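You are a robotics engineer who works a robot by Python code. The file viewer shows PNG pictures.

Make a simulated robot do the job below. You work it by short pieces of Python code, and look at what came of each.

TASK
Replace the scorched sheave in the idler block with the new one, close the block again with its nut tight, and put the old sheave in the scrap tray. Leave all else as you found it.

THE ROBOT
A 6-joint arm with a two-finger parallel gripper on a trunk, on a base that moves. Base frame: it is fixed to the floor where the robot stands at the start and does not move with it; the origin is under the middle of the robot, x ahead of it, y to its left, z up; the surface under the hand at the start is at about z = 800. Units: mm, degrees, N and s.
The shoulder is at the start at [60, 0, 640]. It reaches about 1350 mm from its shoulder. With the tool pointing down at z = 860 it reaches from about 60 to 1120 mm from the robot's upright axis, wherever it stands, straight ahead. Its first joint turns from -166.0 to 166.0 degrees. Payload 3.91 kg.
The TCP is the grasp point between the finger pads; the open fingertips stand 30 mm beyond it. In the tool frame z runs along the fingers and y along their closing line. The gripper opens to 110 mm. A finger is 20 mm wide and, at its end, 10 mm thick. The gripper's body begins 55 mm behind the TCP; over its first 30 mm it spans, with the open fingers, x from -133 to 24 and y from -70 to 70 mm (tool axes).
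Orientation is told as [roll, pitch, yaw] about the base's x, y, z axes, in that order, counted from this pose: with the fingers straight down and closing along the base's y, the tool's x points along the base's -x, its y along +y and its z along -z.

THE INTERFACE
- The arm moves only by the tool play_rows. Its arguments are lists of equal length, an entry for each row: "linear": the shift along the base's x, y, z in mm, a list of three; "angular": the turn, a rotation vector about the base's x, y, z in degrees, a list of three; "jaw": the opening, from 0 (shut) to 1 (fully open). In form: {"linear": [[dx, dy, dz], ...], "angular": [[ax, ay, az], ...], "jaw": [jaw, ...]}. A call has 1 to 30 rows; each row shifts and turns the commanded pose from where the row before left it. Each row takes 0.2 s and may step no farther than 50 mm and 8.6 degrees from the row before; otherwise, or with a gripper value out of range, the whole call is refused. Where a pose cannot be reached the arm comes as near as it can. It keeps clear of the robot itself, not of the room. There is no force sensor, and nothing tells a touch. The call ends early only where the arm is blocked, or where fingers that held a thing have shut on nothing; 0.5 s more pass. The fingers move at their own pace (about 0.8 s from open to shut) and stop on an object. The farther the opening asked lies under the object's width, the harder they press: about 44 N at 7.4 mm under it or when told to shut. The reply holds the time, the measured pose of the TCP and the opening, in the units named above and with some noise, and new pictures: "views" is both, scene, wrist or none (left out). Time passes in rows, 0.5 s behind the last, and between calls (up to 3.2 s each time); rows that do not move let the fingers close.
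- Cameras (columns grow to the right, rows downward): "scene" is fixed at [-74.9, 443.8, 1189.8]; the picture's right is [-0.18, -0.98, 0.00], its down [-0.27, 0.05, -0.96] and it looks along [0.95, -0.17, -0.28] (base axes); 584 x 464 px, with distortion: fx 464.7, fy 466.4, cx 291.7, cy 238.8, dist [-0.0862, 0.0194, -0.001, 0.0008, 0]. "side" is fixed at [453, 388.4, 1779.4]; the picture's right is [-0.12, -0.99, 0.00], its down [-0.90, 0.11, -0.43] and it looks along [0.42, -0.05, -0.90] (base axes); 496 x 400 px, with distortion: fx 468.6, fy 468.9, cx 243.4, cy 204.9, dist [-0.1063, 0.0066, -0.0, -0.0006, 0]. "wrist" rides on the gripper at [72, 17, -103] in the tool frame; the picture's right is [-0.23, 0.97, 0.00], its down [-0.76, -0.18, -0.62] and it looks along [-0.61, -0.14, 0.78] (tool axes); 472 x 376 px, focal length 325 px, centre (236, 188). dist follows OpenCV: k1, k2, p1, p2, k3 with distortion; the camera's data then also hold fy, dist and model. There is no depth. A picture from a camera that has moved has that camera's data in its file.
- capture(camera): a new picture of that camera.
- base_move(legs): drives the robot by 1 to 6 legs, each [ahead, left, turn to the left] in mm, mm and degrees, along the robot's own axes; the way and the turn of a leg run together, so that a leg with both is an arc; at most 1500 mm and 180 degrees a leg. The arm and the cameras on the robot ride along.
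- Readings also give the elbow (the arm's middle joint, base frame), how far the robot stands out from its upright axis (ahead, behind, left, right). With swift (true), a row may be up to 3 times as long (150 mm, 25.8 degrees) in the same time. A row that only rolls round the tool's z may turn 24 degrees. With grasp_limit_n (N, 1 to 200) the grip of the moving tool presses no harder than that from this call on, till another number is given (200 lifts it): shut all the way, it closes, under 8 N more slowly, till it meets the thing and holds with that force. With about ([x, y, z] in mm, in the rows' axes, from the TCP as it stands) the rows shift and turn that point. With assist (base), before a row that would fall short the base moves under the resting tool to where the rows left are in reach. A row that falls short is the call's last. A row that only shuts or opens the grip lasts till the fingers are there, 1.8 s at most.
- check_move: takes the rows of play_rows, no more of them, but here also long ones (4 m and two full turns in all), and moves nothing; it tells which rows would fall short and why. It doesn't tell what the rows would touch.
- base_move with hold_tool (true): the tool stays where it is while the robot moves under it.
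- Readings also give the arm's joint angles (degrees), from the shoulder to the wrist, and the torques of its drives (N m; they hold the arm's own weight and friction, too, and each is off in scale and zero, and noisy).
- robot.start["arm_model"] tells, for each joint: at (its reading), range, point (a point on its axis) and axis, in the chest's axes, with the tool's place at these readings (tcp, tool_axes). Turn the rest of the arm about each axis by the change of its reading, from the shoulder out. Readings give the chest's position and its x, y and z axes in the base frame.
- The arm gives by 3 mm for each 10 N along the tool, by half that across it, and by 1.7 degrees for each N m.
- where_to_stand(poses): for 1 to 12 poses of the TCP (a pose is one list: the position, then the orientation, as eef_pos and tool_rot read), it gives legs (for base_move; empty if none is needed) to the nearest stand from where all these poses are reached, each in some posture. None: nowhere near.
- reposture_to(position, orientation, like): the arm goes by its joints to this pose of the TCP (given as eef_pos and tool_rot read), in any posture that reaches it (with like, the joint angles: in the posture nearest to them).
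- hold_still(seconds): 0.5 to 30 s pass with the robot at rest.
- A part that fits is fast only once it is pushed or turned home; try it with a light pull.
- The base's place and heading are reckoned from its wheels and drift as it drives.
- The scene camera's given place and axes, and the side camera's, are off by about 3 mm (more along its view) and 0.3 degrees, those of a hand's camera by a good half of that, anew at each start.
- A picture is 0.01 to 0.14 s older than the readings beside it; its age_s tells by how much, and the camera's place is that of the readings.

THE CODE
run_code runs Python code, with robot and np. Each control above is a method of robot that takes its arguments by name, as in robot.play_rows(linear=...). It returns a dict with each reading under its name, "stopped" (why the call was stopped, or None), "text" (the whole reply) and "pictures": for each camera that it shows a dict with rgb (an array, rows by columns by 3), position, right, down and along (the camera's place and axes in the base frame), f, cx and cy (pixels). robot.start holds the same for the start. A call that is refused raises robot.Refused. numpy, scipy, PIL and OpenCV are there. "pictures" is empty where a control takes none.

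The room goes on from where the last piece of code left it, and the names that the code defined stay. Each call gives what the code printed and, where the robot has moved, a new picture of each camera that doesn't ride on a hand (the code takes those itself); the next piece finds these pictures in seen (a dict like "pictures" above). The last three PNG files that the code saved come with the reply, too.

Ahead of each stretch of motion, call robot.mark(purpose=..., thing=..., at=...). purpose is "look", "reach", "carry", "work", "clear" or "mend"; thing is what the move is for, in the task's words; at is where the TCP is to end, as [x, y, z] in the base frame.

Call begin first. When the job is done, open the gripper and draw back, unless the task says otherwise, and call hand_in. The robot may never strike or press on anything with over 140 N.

Request:
begin()

```text
The code runs in /workdir/runs/start0.
t: 0.0
eef_pos: [694.4, 5.9, 1075.2]
tool_rot: [-0.1, 0.0, 0.0]
grip_width: 110.3
joint angles: [-0.5, 3.8, 0.0, 85.4, 0.0, 90.7, 0.5]
joint torques: [-0.87, -21.21, 0.08, -29.54, -0.07, -0.4, -0.37]
elbow: [145.0, 1.1, 1227.2]
robot x, y, heading: [1.5, -1.4, 0.1]
stands out: [830.0, 305.0, 305.0, 305.0]
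chest position: [63.2, 0.7, 639.4]
chest axes: [[1.0, 0.0, -0.0033], [0.0, 1.0, 0.0], [0.0033, 0.0, 1.0]]
at 0 s; pictures: scene, side
```

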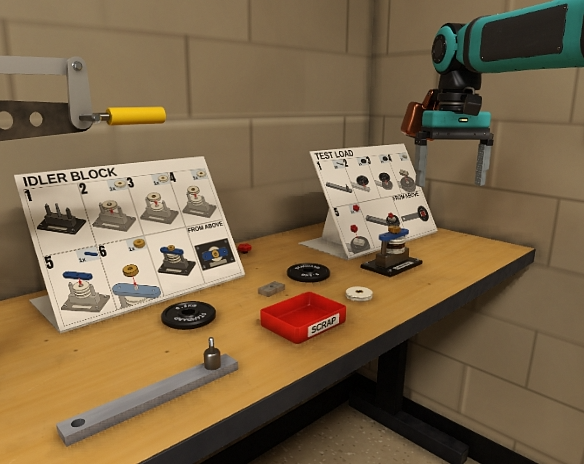

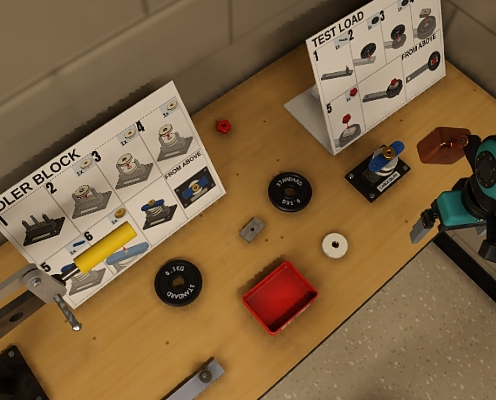

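```python
from PIL import Image
import cv2
print(robot.start.keys())
print(robot.start['arm_model'])
P=robot.start['pictures']
for k,v in P.items(): print(k,{a:b for a,b in v.items() if a!='rgb'})
def crop(p,box,s,name):
    im=Image.fromarray(p['rgb'] if isinstance(p,dict) else p).crop(box)
    im=im.resize((int(im.width*s),int(im.height*s)),Image.LANCZOS); im.save(name)
crop(P['scene'],(0,140,260,340),5,'a.png')
crop(P['scene'],(330,190,450,310),8,'b.png')
r=robot.capture(camera='wrist')
W0=r['pictures']['wrist']
print({a:b for a,b in W0.items() if a!='rgb'})
crop(W0,(0,0,472,376),2.5,'c.png')
```

```text
dict_keys(['stopped', 'text', 't', 'eef_pos', 'tool_rot', 'grip_width', 'joint angles', 'joint torques', 'elbow', 'robot x, y, heading', 'stands out', 'chest position', 'chest axes', 'pictures', 'arm_model'])
{'at': [-0.51, 3.75, 0.0, 85.37, 0.01, 90.73, 0.52], 'range': [[-164.0, 164.0], [-84.0, 118.0], [0.0, 0.0], [2.0, 147.0], [-164.0, 164.0], [-115.0, 115.0], [-172.0, 172.0]], 'point': [[-1.6, 0.0, -149.3], [-2.1, 0.0, 0.7], [8.9, 0.1, 178.2], [80.8, 0.7, 589.5], [255.0, 2.3, 639.0], [627.0, 5.6, 645.9], [627.5, 5.6, 576.0]], 'axis': [[0.0033, 0.0, -1.0], [-0.0089, 1.0, 0.0], [0.0, 0.0, 0.0], [-0.0089, 1.0, 0.0], [0.9998, 0.0089, 0.0187], [-0.0089, 1.0, 0.0002], [0.006, 0.0003, -1.0]], 'slides': [False, False, False, False, False, False, False], 'tcp': [628.3, 5.6, 441.0], 'tool_axes': [[-1.0, 0.0002, -0.006], [0.0002, 1.0, 0.0003], [0.006, 0.0003, -1.0]]}
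scene {'position': array([ -74.9,  443.8, 1189.8]), 'right': array([-0.1816, -0.9834,  0.    ]), 'down': array([-0.2715,  0.0501, -0.9611]), 'along': array([ 0.9451, -0.1745, -0.2761]), 'f': 464.7, 'cx': 291.7, 'cy': 238.8, 'fy': 466.4, 'dist': array([-0.0862,  0.0194, -0.001 ,  0.0008,  0.    ]), 'model': 'radial', 'age_s': 0.125}
wrist {'position': array([ 623.5,   20.8, 1179.2]), 'right': array([ 2.275e-01,  9.738e-01, -7.000e-04]), 'down': array([ 0.7618, -0.1775,  0.623 ]), 'along': array([ 0.6065, -0.1422, -0.7822]), 'f': 324.9, 'cx': 236.0, 'cy': 188.0, 'age_s': 0.11}
side {'position': array([ 453. ,  388.4, 1779.4]), 'right': array([-0.1235, -0.9923,  0.    ]), 'down': array([-0.8977,  0.1118, -0.4262]), 'along': array([ 0.423 , -0.0527, -0.9046]), 'f': 468.6, 'cx': 243.4, 'cy': 204.9, 'fy': 468.9, 'dist': array([-0.1063,  0.0066, -0.    , -0.0006,  0.    ]), 'model': 'radial', 'age_s': 0.12}
{'position': array([ 623.5,   20.8, 1179.2]), 'right': array([ 2.275e-01,  9.738e-01, -7.000e-04]), 'down': array([ 0.7618, -0.1775,  0.623 ]), 'along': array([ 0.6065, -0.1422, -0.7822]), 'f': 324.9, 'cx': 236.0, 'cy': 188.0, 'age_s': 0.11}
at 0 s; pictures: a.png, b.png, c.png
```

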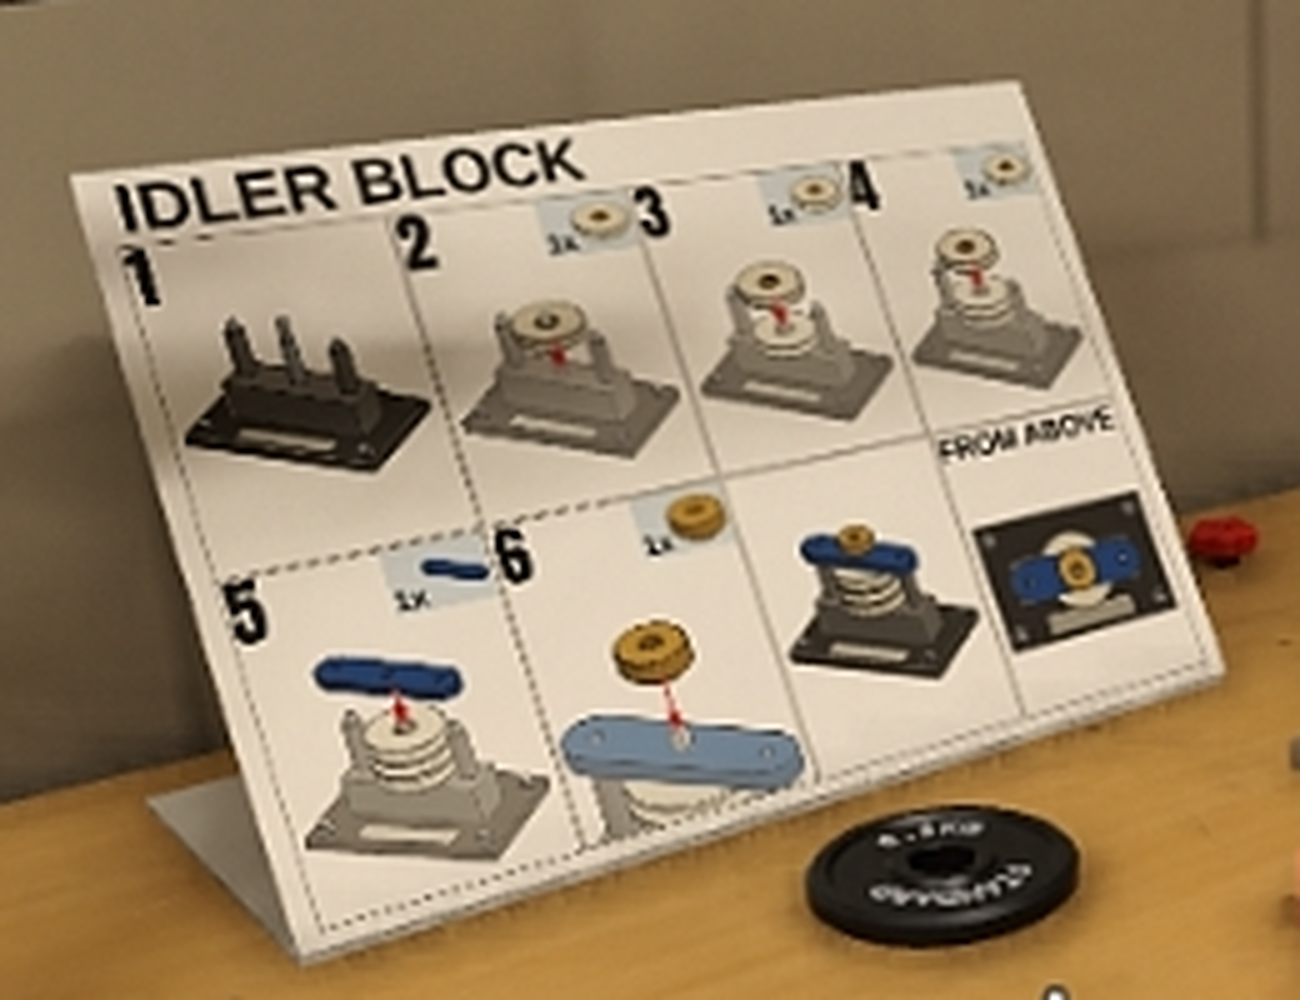

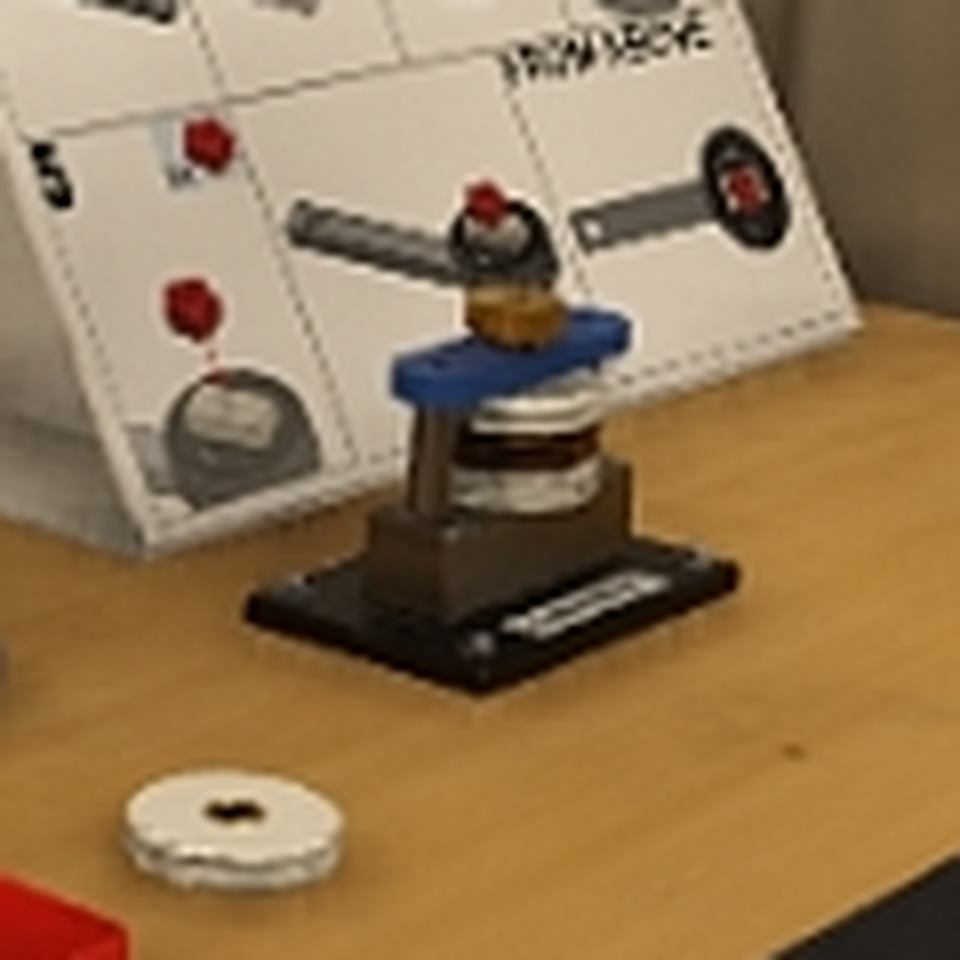

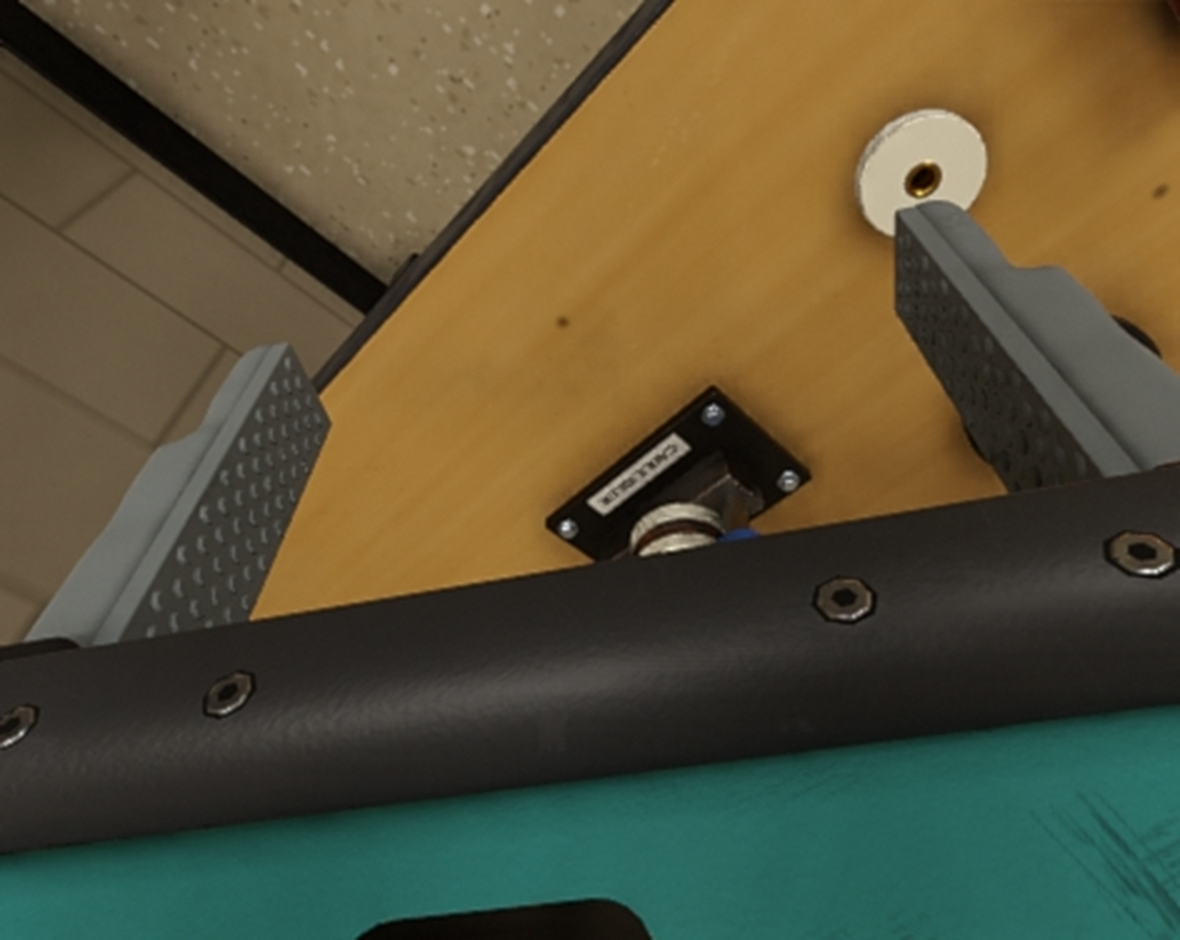

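```python
import datetime
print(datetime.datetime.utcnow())
def cap(cam,n=1):
    ims=[];
    for i in range(n):
        r=robot.capture(camera=cam); p=r['pictures'][cam]; ims.append(p['rgb'].astype(float))
    p=dict(p); p['rgb']=np.clip(np.mean(ims,0)+.5,0,255).astype(np.uint8); p['r']={k:v for k,v in r.items() if k!='pictures'}
    return p
def K(p):
    return np.array([[p['f'],0,p['cx']],[0,p.get('fy',p['f']),p['cy']],[0,0,1.]]), np.array(p.get('dist',np.zeros(5)),float)
def ray(p,uv):
    k,d=K(p)
    x=cv2.undistortPoints(np.array([[uv]],float),k,d)[0,0]
    v=x[0]*np.array(p['right'])+x[1]*np.array(p['down'])+np.array(p['along'])
    return np.array(p['position'],float),v/np.linalg.norm(v)
def proj(p,X):
    X=np.atleast_2d(np.array(X,float))-np.array(p['position'])
    R=np.array([p['right'],p['down'],p['along']])
    k,d=K(p)
    return cv2.projectPoints(X@R.T,np.zeros(3),np.zeros(3),k,d)[0][:,0]
def onz(p,uv,z):
    o,v=ray(p,uv); return o+v*(z-o[2])/v[2]
def tri(*obs):
    A=np.zeros((3,3));b=np.zeros(3);rs=[]
    for p,uv in obs:
        o,v=ray(p,uv);M=np.eye(3)-np.outer(v,v);A+=M;b+=M@o;rs.append((M,o))
    X=np.linalg.solve(A,b)
    return X,[float(np.linalg.norm(M@(X-o))) for M,o in rs]
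from PIL import ImageDraw
def zoom(p,box,s,name,pts=None,lines=None,grid=10):
    im=Image.fromarray(p['rgb']).crop(box); im=im.resize((int(im.width*s),int(im.height*s)),Image.BICUBIC)
    d=ImageDraw.Draw(im)
    f=lambda u,v:((u+.5-box[0])*s,(v+.5-box[1])*s)
    if grid:
        for u in range((box[0]//grid+1)*grid,box[2],grid):
            x=f(u,0)[0]; d.line([x,0,x,8],fill=(0,255,255)); d.text((x-8,10),str(u),fill=(0,255,255))
        for v in range((box[1]//grid+1)*grid,box[3],grid):
            y=f(0,v)[1]; d.line([0,y,8,y],fill=(0,255,255)); d.text((10,y-5),str(v),fill=(0,255,255))
    if pts is not None:
        for u,v in pts:
            x,y=f(u,v); d.ellipse([x-2,y-2,x+2,y+2],outline=(0,255,0))
    if lines:
        for L in lines:
            d.line([f(*q) for q in proj(p,L)],fill=(0,255,0),width=1)
    im.save(name); return im
S0=cap('scene',6); D0=cap('side',6); W0=cap('wrist',4)
print(W0['r'])
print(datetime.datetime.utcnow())
zoom(S0,(335,200,435,310),10,'a.png')
zoom(D0,(310,125,430,270),8,'b.png')
zoom(W0,(200,30,410,240),5,'c.png')
```

```text
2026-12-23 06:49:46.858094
{'stopped': None, 'text': 'taken', 'taken': ''}
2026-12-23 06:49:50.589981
at 0 s; pictures: a.png, b.png, c.png
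```

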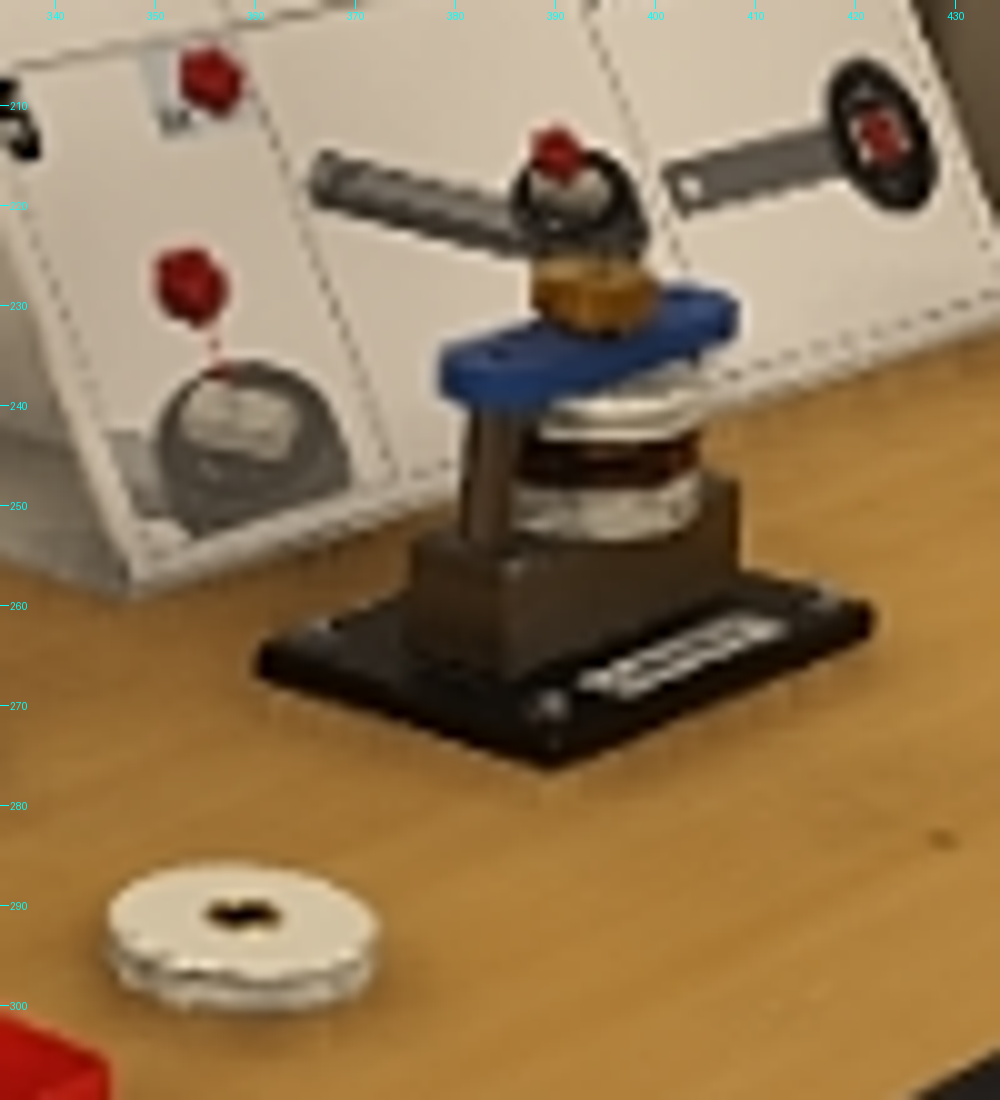

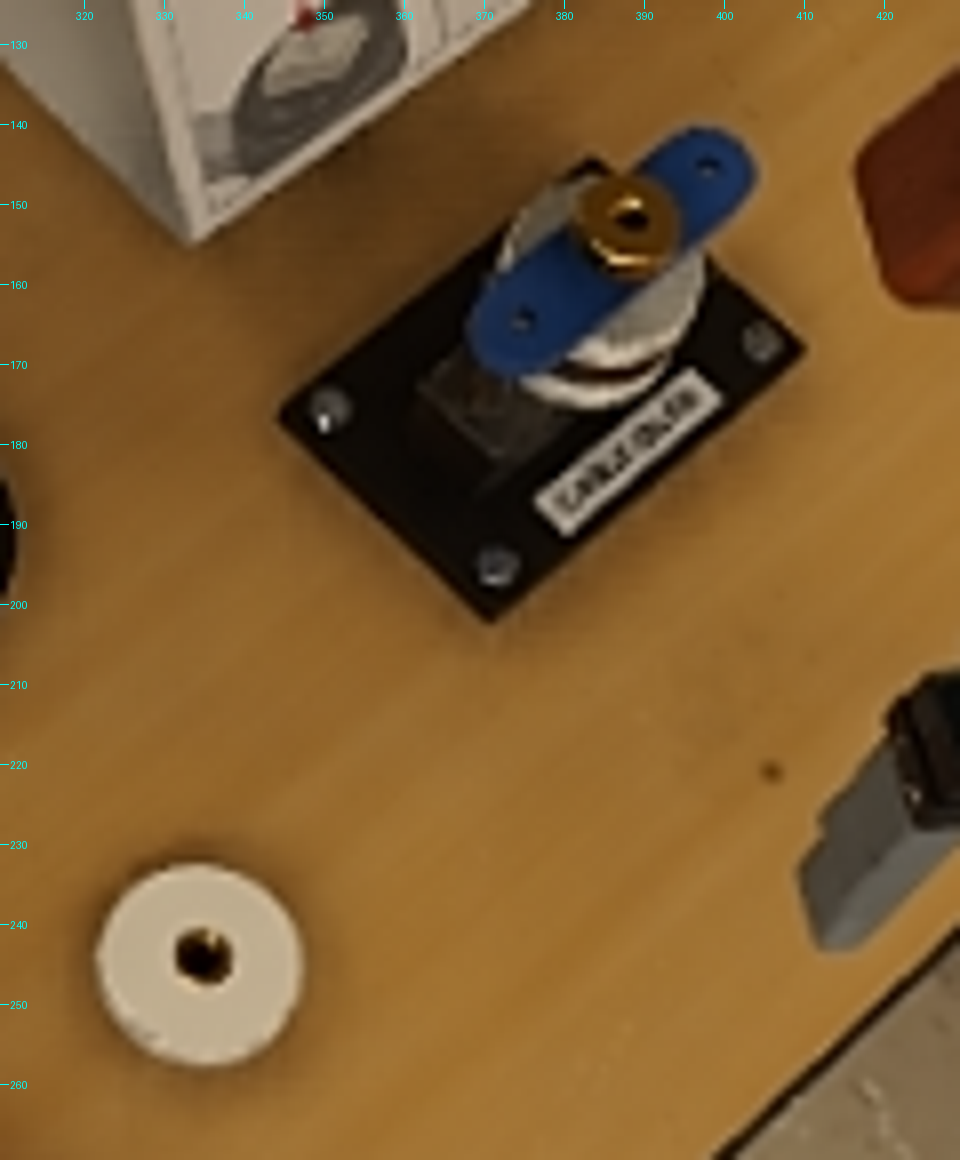

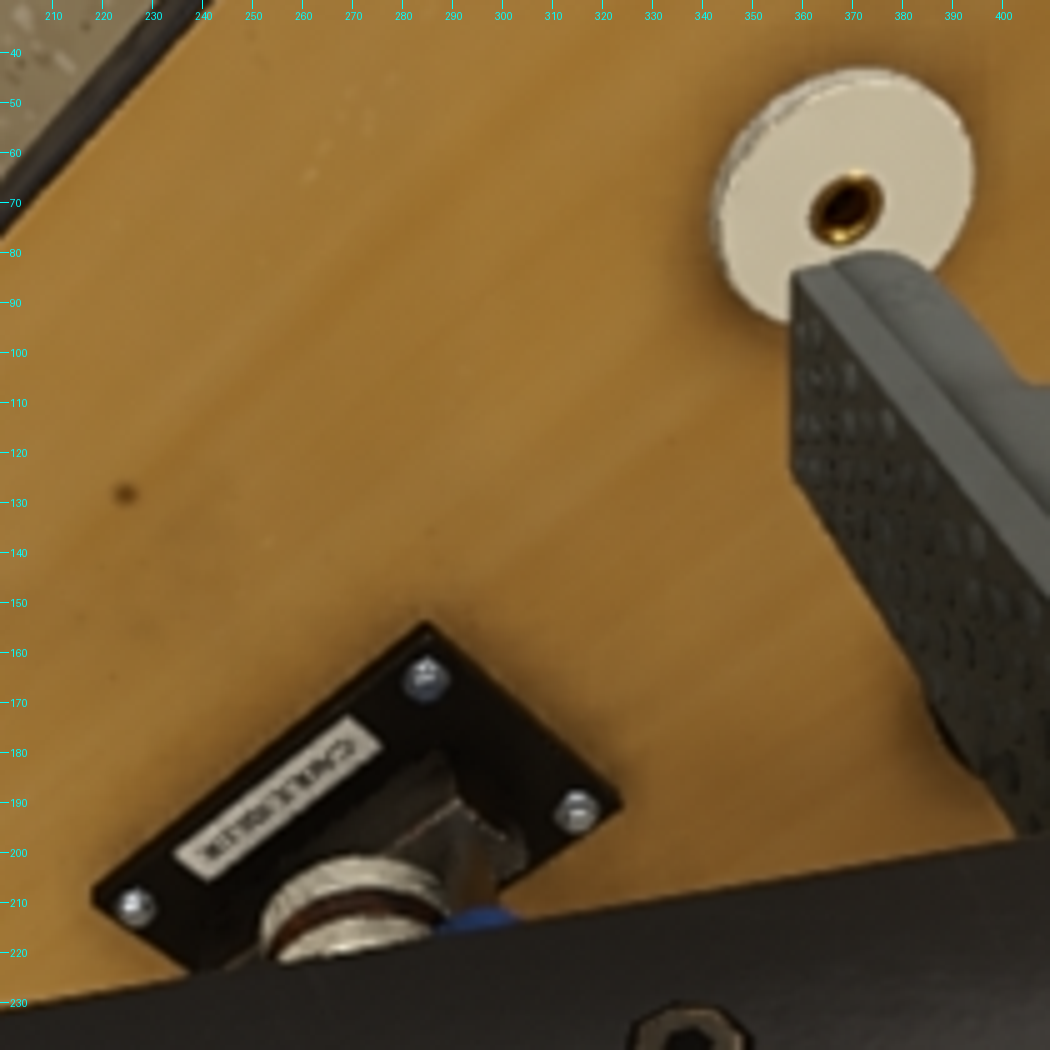

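```python
np.set_printoptions(precision=2,suppress=True,linewidth=160)
def z2(box,s,x,y): return (box[0]+x/s-.5, box[1]+y/s-.5)
s=lambda x,y:(S0,z2((335,200),10,x,y))
d=lambda x,y:(D0,z2((310,125),8,x,y))
w=lambda x,y:(W0,z2((200,30),5,x,y))
F={'new':[s(243,914),d(203,956),w(846,208)],
'knot':[s(942,839),d(771,771),w(125,494)],
'screw_near':[s(549,703),d(497,567),w(426,678)],
'screw_left':[s(316,630),d(329,410),w(577,811)],
'screw_right':[s(820,600),d(762,343),w(135,906)],
'corner_near_bottom':[s(549,771),d(490,625),w(426,620)],
'nut':[s(594,268),d(631,215)],
'holeL':[s(499,354),d(524,319)],
'holeR':[s(688,297),d(709,166)],
}
for k,v in F.items():
    print(k,*tri(*v), tri(*v[:2])[0], (tri(v[0],v[2])[0],tri(v[1],v[2])[0]) if len(v)>2 else '')
zoom(D0,(0,0,496,400),2.5,'a.png',grid=50)
zoom(S0,(0,0,584,464),2.2,'b.png',grid=50)
zoom(D0,(0,70,240,320),5,'c.png',grid=50)
```

```text
new [782.4  141.45 815.6 ] [3.7835358719275933, 3.6898323505605752, 6.621820595532772] [783.19 144.25 819.05] (array([779.41, 139.95, 817.62]), array([786.9 , 141.08, 799.95]))
knot [819.09 -35.38 806.4 ] [2.3845530051096784, 4.025043107033748, 5.959114826115615] [821.12 -33.26 807.61] (array([814.89, -35.52, 809.1 ]), array([831.98, -44.96, 775.17]))
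screw_near [887.28  32.15 817.58] [3.667356708605181, 4.365616260582601, 6.9975521087446255] [888.46  34.93 820.79] (array([881.26,  31.64, 821.15]), array([899.66,  27.56, 793.19]))
screw_left [944.46  69.15 817.46] [4.924764955816828, 4.184003665260163, 7.814710263828644] [943.93  72.88 822.59] (array([938.26,  68.15, 821.  ]), array([957.37,  65.98, 794.71]))
screw_right [951.27 -66.26 816.19] [3.1655922384453357, 3.889487876915546, 6.297187245818303] [952.58 -63.83 818.75] (array([943.4 , -64.99, 820.55]), array([967.66, -75.78, 790.12]))
corner_near_bottom [875.55  35.08 805.67] [3.7130100186001855, 3.1805656318576885, 6.35003198620212] [876.09  38.07 808.82] (array([871.62,  34.56, 808.13]), array([885.5 ,  30.72, 784.36]))
nut [949.6    3.89 908.58] [1.237324899199123, 1.2373248991990127] [949.6    3.89 908.58] 
holeL [928.45  36.04 894.41] [1.4820093421611322, 1.482009342161106] [928.45  36.04 894.41] 
holeR [970.96 -29.99 894.  ] [2.043254689678882, 2.0432546896787622] [970.96 -29.99 894.  ]
at 0 s; pictures: a.png, b.png, c.png
```

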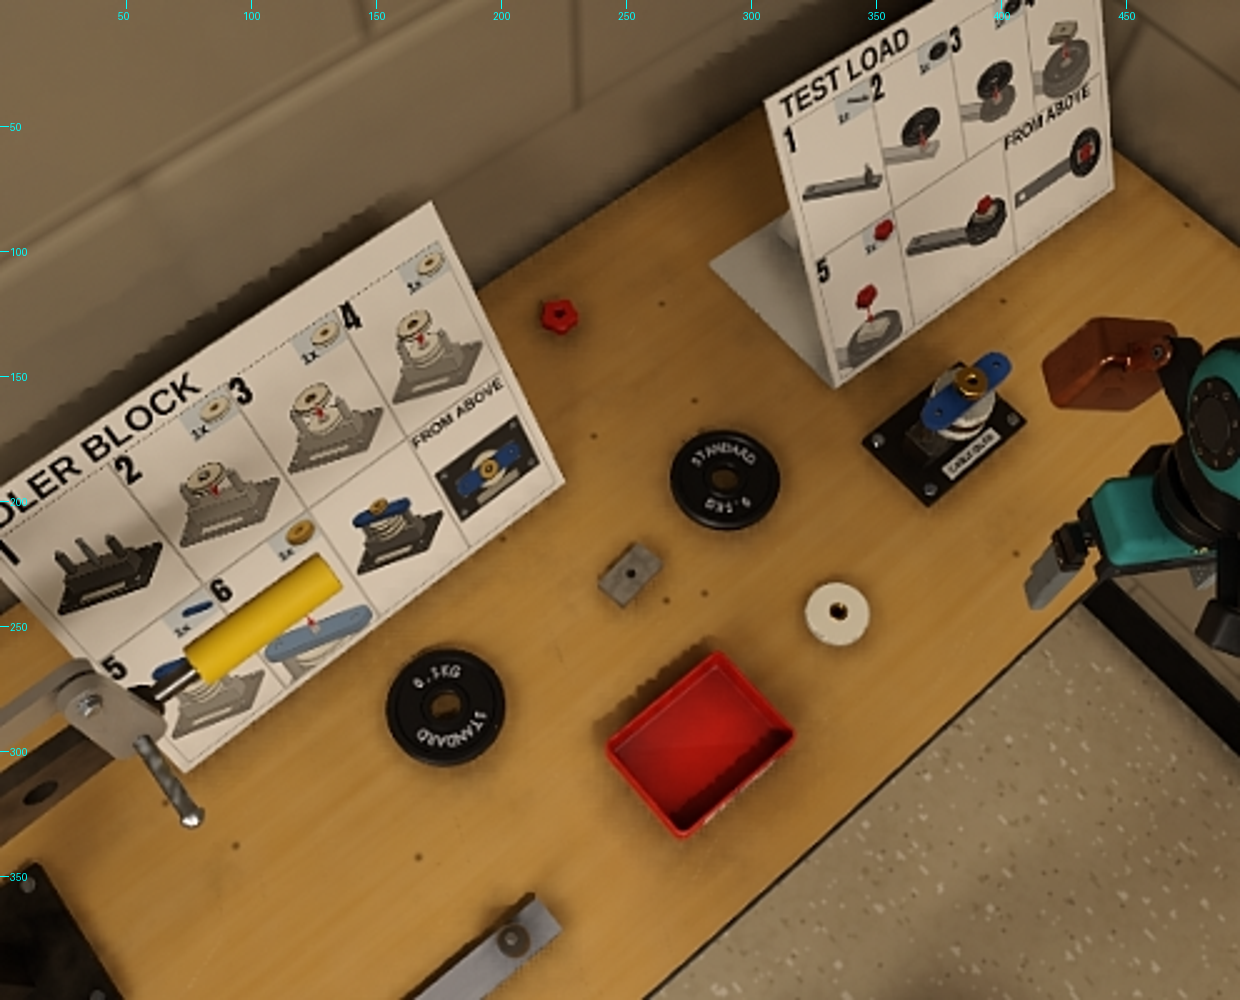

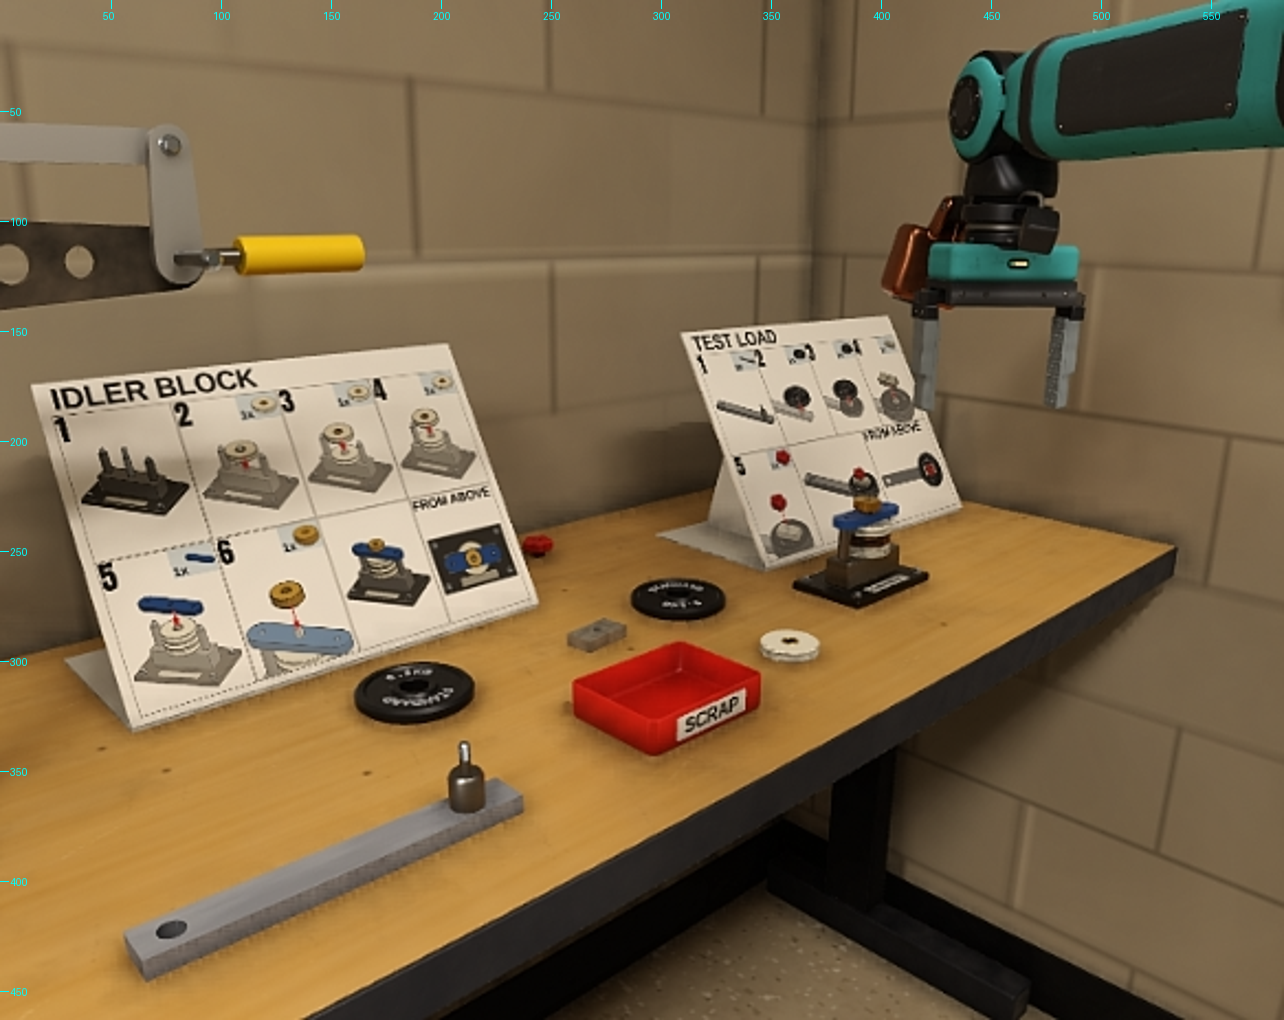

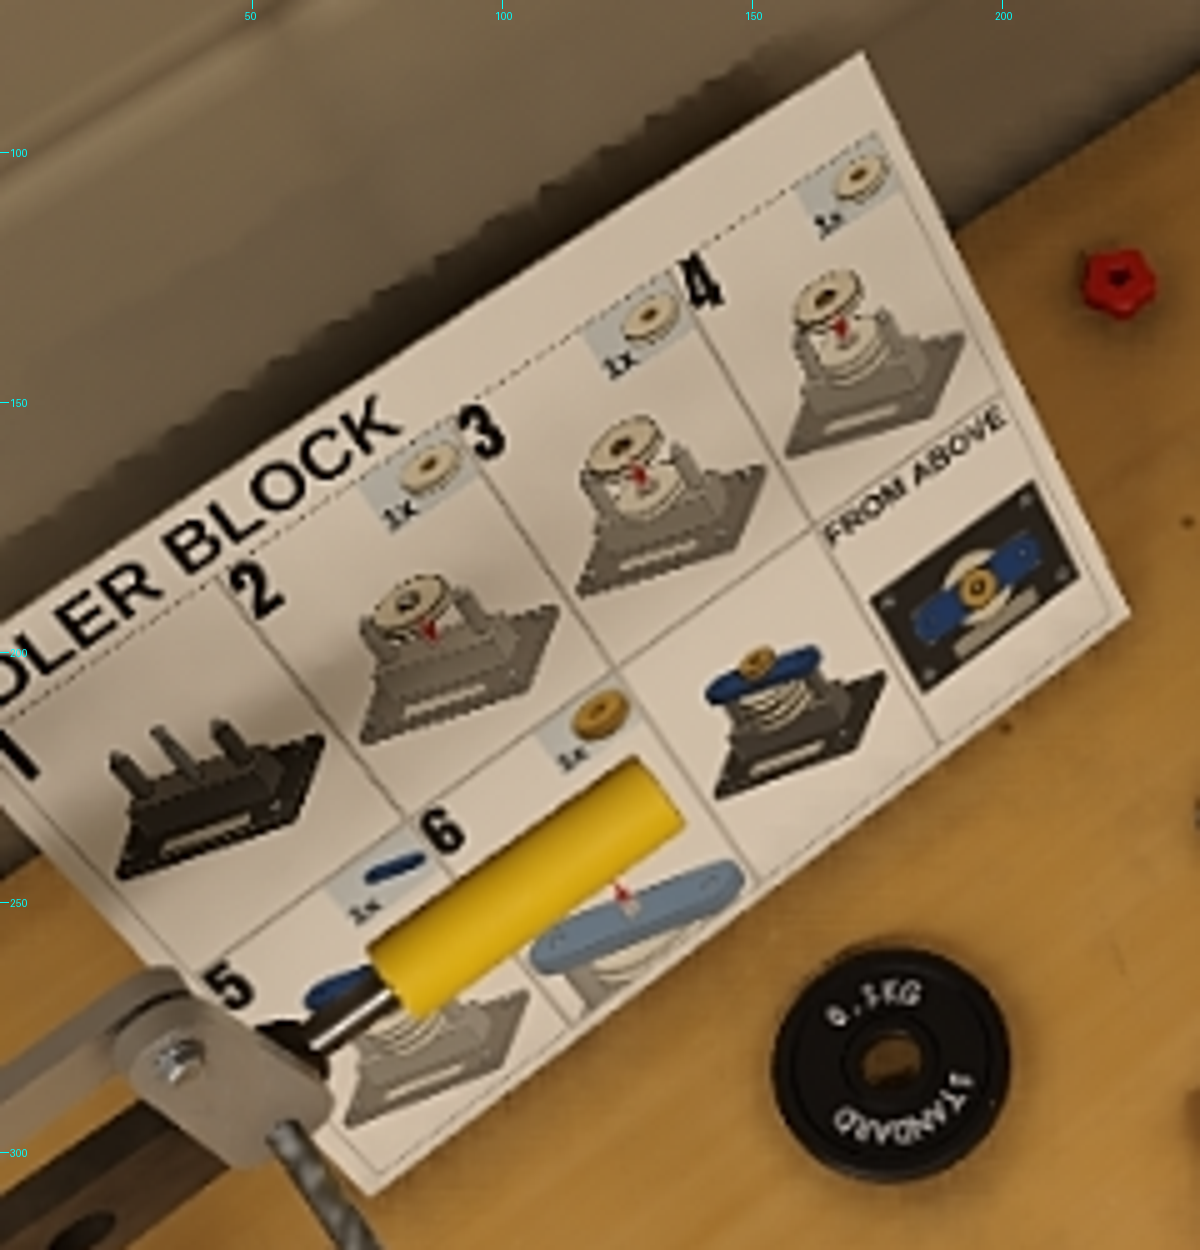

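```python
s2=lambda x,y:(S0,z2((0,0),2.2,x,y))
d2=lambda x,y:(D0,z2((0,0),2.5,x,y))
G={'cardTL':[s2(681,332),d2(764,100)],'cardBL':[s2(767,569),d2(835,388)],'cardBR':[s2(962,507),d2(1114,189)],
'card2TR':[s2(447,344),d2(432,201)],'card2BR':[s2(539,604),d2(565,482)],'card2BL':[s2(134,731),d2(185,773)],
'trayFar':[s2(680,642),d2(718,652)],'trayR':[s2(761,669),d2(795,735)],'trayNear':[s2(655,717),d2(682,837)],'trayL':[s2(573,683),d2(607,747)],
'weight1':[s2(678,594),d2(725,478)],'block':[s2(597,628),d2(631,573)],'knob':[s2(538,540),d2(560,314)],
'k1':[s2(367,773),d2(419,857)],'k2':[s2(166,770),d2(236,846)],'tipL':[s2(925,408),d2(1037,604)]}
for k,v in G.items(): print(k,*tri(*v))
for uv in [(1085,595),(645,998),(1239,245),(1114,150)]:
    print(onz(*d2(*uv),806))
print(onz(*s2(888,316),985))
print(robot.start['text'])
```

```text
cardTL [1134.5   175.64 1075.47] [1.5716018791125927, 1.571601879112696]
cardBL [1010.26   98.07  813.6 ] [1.7365196454181329, 1.7365196454179166]
cardBR [1221.35 -258.78  815.46] [0.9397720430497429, 0.9397720430496482]
card2TR [1063.19  450.35 1074.43] [0.17525899488515864, 0.1752589948850887]
card2BR [941.4  368.42 813.86] [0.7465540534737206, 0.7465540534737563]
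card2BL [710.31 715.3  811.87] [1.0499548307337043, 1.0499548307335715]
trayFar [753.37 258.09 839.03] [0.9550075046291303, 0.9550075046292259]
trayR [673.56 207.33 843.49] [1.2104640969790434, 1.2104640969789724]
trayNear [604.06 310.71 843.5 ] [1.461385937400284, 1.4613859374003042]
trayL [684.52 361.57 838.98] [0.21096601701996873, 0.21096601701987006]
weight1 [923.24 222.41 821.95] [0.8097210713283282, 0.8097210713283652]
block [840.35 320.59 822.93] [0.6588646190947987, 0.6588646190947244]
knob [1115.4   354.11  831.8 ] [0.6489358461637188, 0.6489358461637579]
k1 [619.83 523.67 808.3 ] [0.2808290015261823, 0.2808290015262765]
k2 [645.01 673.61 809.51] [0.1337650970343389, 0.13376509703424666]
tipL [ 690.2    69.58 1053.87] [0.4333244712163659, 0.43332447121648826]
[774.02 -85.63 806.  ]
[489.87 355.95 806.  ]
[1141.41 -380.4   806.  ]
[1283.84 -283.11  806.  ]
[2453.8  -672.01  985.  ]
t: 0.0
eef_pos: [694.4, 5.9, 1075.2]
tool_rot: [-0.1, 0.0, 0.0]
grip_width: 110.3
joint angles: [-0.5, 3.8, 0.0, 85.4, 0.0, 90.7, 0.5]
joint torques: [-0.87, -21.21, 0.08, -29.54, -0.07, -0.4, -0.37]
elbow: [145.0, 1.1, 1227.2]
robot x, y, heading: [1.5, -1.4, 0.1]
stands out: [830.0, 305.0, 305.0, 305.0]
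chest position: [63.2, 0.7, 639.4]
chest axes: [[1.0, 0.0, -0.0033], [0.0, 1.0, 0.0], [0.0033, 0.0, 1.0]]
at 0 s; pictures: none, as the robot has not moved
```

```python
from scipy.spatial.transform import Rotation as Rot
R0=np.diag([-1.,1,-1])
def Rtool(rpy): return Rot.from_euler('xyz',rpy,degrees=True).as_matrix()@R0
for i in range(4):
    p=robot.capture(camera='wrist')['pictures']['wrist']; print(p['position'],np.round(p['right'],4).tolist(),np.round(p['along'],4).tolist())
Rt=Rtool(robot.start['tool_rot'])
camR=np.array([W0['right'],W0['down'],W0['along']])@Rt   # rows in tool frame
print(np.round(camR,4).tolist(), Rt.T@(W0['position']-np.array(robot.start['eef_pos'])))
def fakecam(pos,yaw):
    R=Rtool([0,0,yaw]); A=camR@R.T
    return dict(position=np.array(pos)+R@np.array([72,17,-103.]),right=A[0],down=A[1],along=A[2],f=324.9,cx=236.,cy=188.)
pts=[[950,2,901],[929,34,887],[971,-32,887],[888,31,812],[944,68,812],[952,-68,812],[1009,-31,812]]
for pos,yaw in [([830,4,1040],-30),([915,3,1005],-60),([940,2,985],-110),([950,2,965],-165)]:
    print(pos,yaw,proj(fakecam(pos,yaw),pts).round().tolist())
print(robot.check_move(linear=[[136,-2,-35],[85,-1,-35],[25,-1,-20],[10,0,-20],[0,0,-45],[0,0,0],[0,0,0]],angular=[[0,0,-30],[0,0,-30],[0,0,-50],[0,0,-55],[0,0,0],[0,0,165],[0,0,165]],jaw=[1]*7)['text'])
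```

```text
[ 623.5   20.8 1179.2] [0.2275, 0.9738, -0.0007] [0.6065, -0.1422, -0.7822]
[ 623.5   20.8 1179.2] [0.2275, 0.9738, -0.0007] [0.6065, -0.1422, -0.7822]
[ 623.5   20.8 1179.2] [0.2275, 0.9738, -0.0007] [0.6065, -0.1422, -0.7822]
[ 623.5   20.8 1179.2] [0.2275, 0.9738, -0.0007] [0.6065, -0.1422, -0.7822]
[[-0.2275, 0.9738, -0.001], [-0.7618, -0.1786, -0.6227], [-0.6065, -0.1408, 0.7824]] [  70.9    14.72 -104.03]
[830, 4, 1040] -30 [[326.0, 162.0], [340.0, 117.0], [306.0, 186.0], [296.0, 56.0], [358.0, 72.0], [261.0, 155.0], [314.0, 166.0]]
[915, 3, 1005] -60 [[286.0, 94.0], [271.0, 28.0], [292.0, 135.0], [213.0, -7.0], [297.0, -36.0], [250.0, 123.0], [318.0, 106.0]]
[940, 2, 985] -110 [[250.0, 80.0], [190.0, 45.0], [304.0, 98.0], [163.0, 52.0], [188.0, -40.0], [289.0, 107.0], [332.0, 33.0]]
[950, 2, 965] -165 [[235.0, 103.0], [182.0, 124.0], [300.0, 58.0], [200.0, 127.0], [149.0, 59.0], [328.0, 54.0], [289.0, -39.0]]
every row is in reach
at 0 s; pictures: scene, side
```

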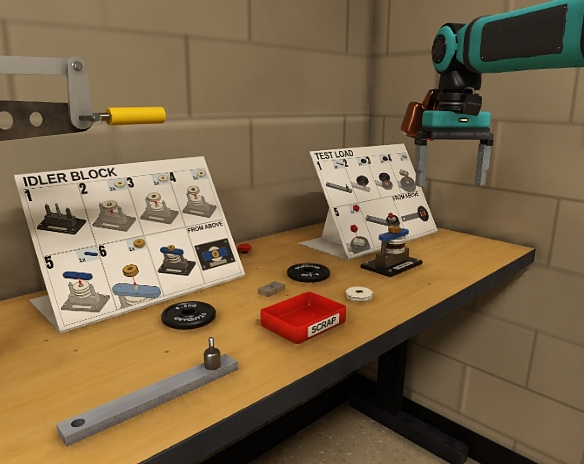

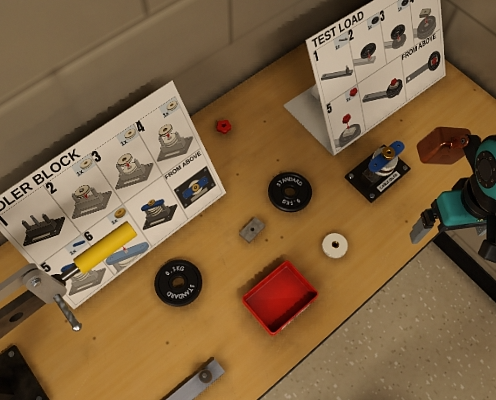

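```python
cmd=np.array([694.4,5.9,1075.2,0.0]); jawc=1.0
LOG=[]; V={}
def show(r):
    print('t',r['t'],'cmd',cmd,'pos',r['eef_pos'],'rot',r['tool_rot'],'w',r['grip_width'],'stopped',r['stopped'],'\n   q',r['joint angles'],'tau',r['joint torques'])
def rows(L,A,J,quiet=False,**kw):
    global cmd,jawc,last
    for i in range(0,len(L),30):
        l=[list(map(float,x)) for x in L[i:i+30]];a=[list(map(float,x)) for x in A[i:i+30]];j=[float(x) for x in J[i:i+30]]
        r=robot.play_rows(linear=l,angular=a,jaw=j,**kw)
        cmd=cmd+np.r_[np.sum(l,0),np.sum(a,0)[2]]; jawc=j[-1]; last=r
        LOG.append((cmd.copy(),{k:v for k,v in r.items() if k!='pictures'}))
        if not quiet: show(r)
        if r['stopped']: print(r['text']); raise RuntimeError('stopped')
    return r
def go(*wps,jaw=None,step=35,astep=8.4,jaw_from=0,**kw):
    cur=cmd.copy();L=[];A=[];J=[]
    for k,wp in enumerate(wps):
        st=wp[4] if len(wp)>4 else step
        wp=np.array(wp[:4],float);dl=wp-cur
        n=max(1,int(np.ceil(np.linalg.norm(dl[:3])/st)),int(np.ceil(abs(dl[3])/astep)))
        L+=[dl[:3]/n]*n;A+=[[0,0,dl[3]/n]]*n;J+=[jawc if (jaw is None or k<jaw_from) else jaw/110]*n;cur=wp
    return rows(L,A,J,**kw)
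def grip(wd,**kw): return rows([[0,0,0]],[[0,0,0]],[wd/110],**kw)
def look(name,n=3,fixed=False):
    p=cap('wrist',n); p['cmd']=cmd.copy(); p['read']=LOG[-1][1]; V[name]=p
    if fixed: p['S']=cap('scene',4); p['D']=cap('side',4)
    return p
robot.mark(purpose='reach',thing='nut of the idler block',at=[950,2,921])
go([870,4,1035,-45]); look('A',fixed=True)
go([930,3,1000,-105]); look('B',fixed=True)
go([950,2,965,-165]); look('C',fixed=True)
for k,n in zip('ABC','abc'):
    zoom(V[k],(100,0,400,230),4,n+'.png',grid=20)
    p=V[k];Rt=Rtool(p['read']['tool_rot']);print(Rt.T@(p['position']-np.array(p['read']['eef_pos'])),np.round(np.array([p['right'],p['along']])@Rt,4).tolist())
    Rt=Rtool([0,0,p['cmd'][3]]);print(Rt.T@(p['position']-p['cmd'][:3]),np.round(np.array([p['right'],p['along']])@Rt,4).tolist())
```

```text
t 2.5 cmd [ 870.    4. 1035.  -45.] pos [871.5, 3.9, 1037.0] rot [-0.2, 0.1, -44.9] w 110.3 stopped None 
   q [-0.2, 21.5, 0.0, 65.8, 0.1, 92.6, 45.2] tau [0.04, -34.28, 0.45, -29.39, -0.25, -0.29, -0.51]
t 4.6 cmd [ 930.    3. 1000. -105.] pos [930.5, 3.9, 999.8] rot [0.0, 0.1, -105.1] w 110.3 stopped None 
   q [-0.2, 28.0, 0.0, 59.6, 0.1, 92.1, 105.2] tau [-0.1, -38.54, -0.4, -29.75, -0.1, -0.21, -0.61]
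t 6.7 cmd [ 950.    2.  965. -165.] pos [950.1, 2.2, 965.5] rot [0.1, -0.1, -165.1] w 110.3 stopped None 
   q [-0.1, 30.1, 0.0, 59.9, 0.0, 89.9, 165.2] tau [-0.05, -40.09, -0.2, -29.74, -0.24, -0.22, -0.58]
[  71.99   15.32 -102.93] [[-0.2278, 0.9737, -0.0016], [-0.6052, -0.1402, 0.7835]]
[  70.71   16.55 -105.  ] [[-0.2261, 0.9741, 0.0022], [-0.6041, -0.1419, 0.7841]]
[  70.16   17.89 -104.68] [[-0.226, 0.9741, 0.0015], [-0.6072, -0.1421, 0.7817]]
[  70.94   18.26 -104.6 ] [[-0.2277, 0.9737, 0.0019], [-0.6056, -0.1431, 0.7828]]
[  73.35   19.02 -103.1 ] [[-0.2286, 0.9735, 0.0019], [-0.6081, -0.1444, 0.7806]]
[  73.64   18.8  -103.5 ] [[-0.2303, 0.9731, -0.0002], [-0.6092, -0.1441, 0.7798]]
at 7 s; pictures: scene, side, a.png, b.png, c.png
```

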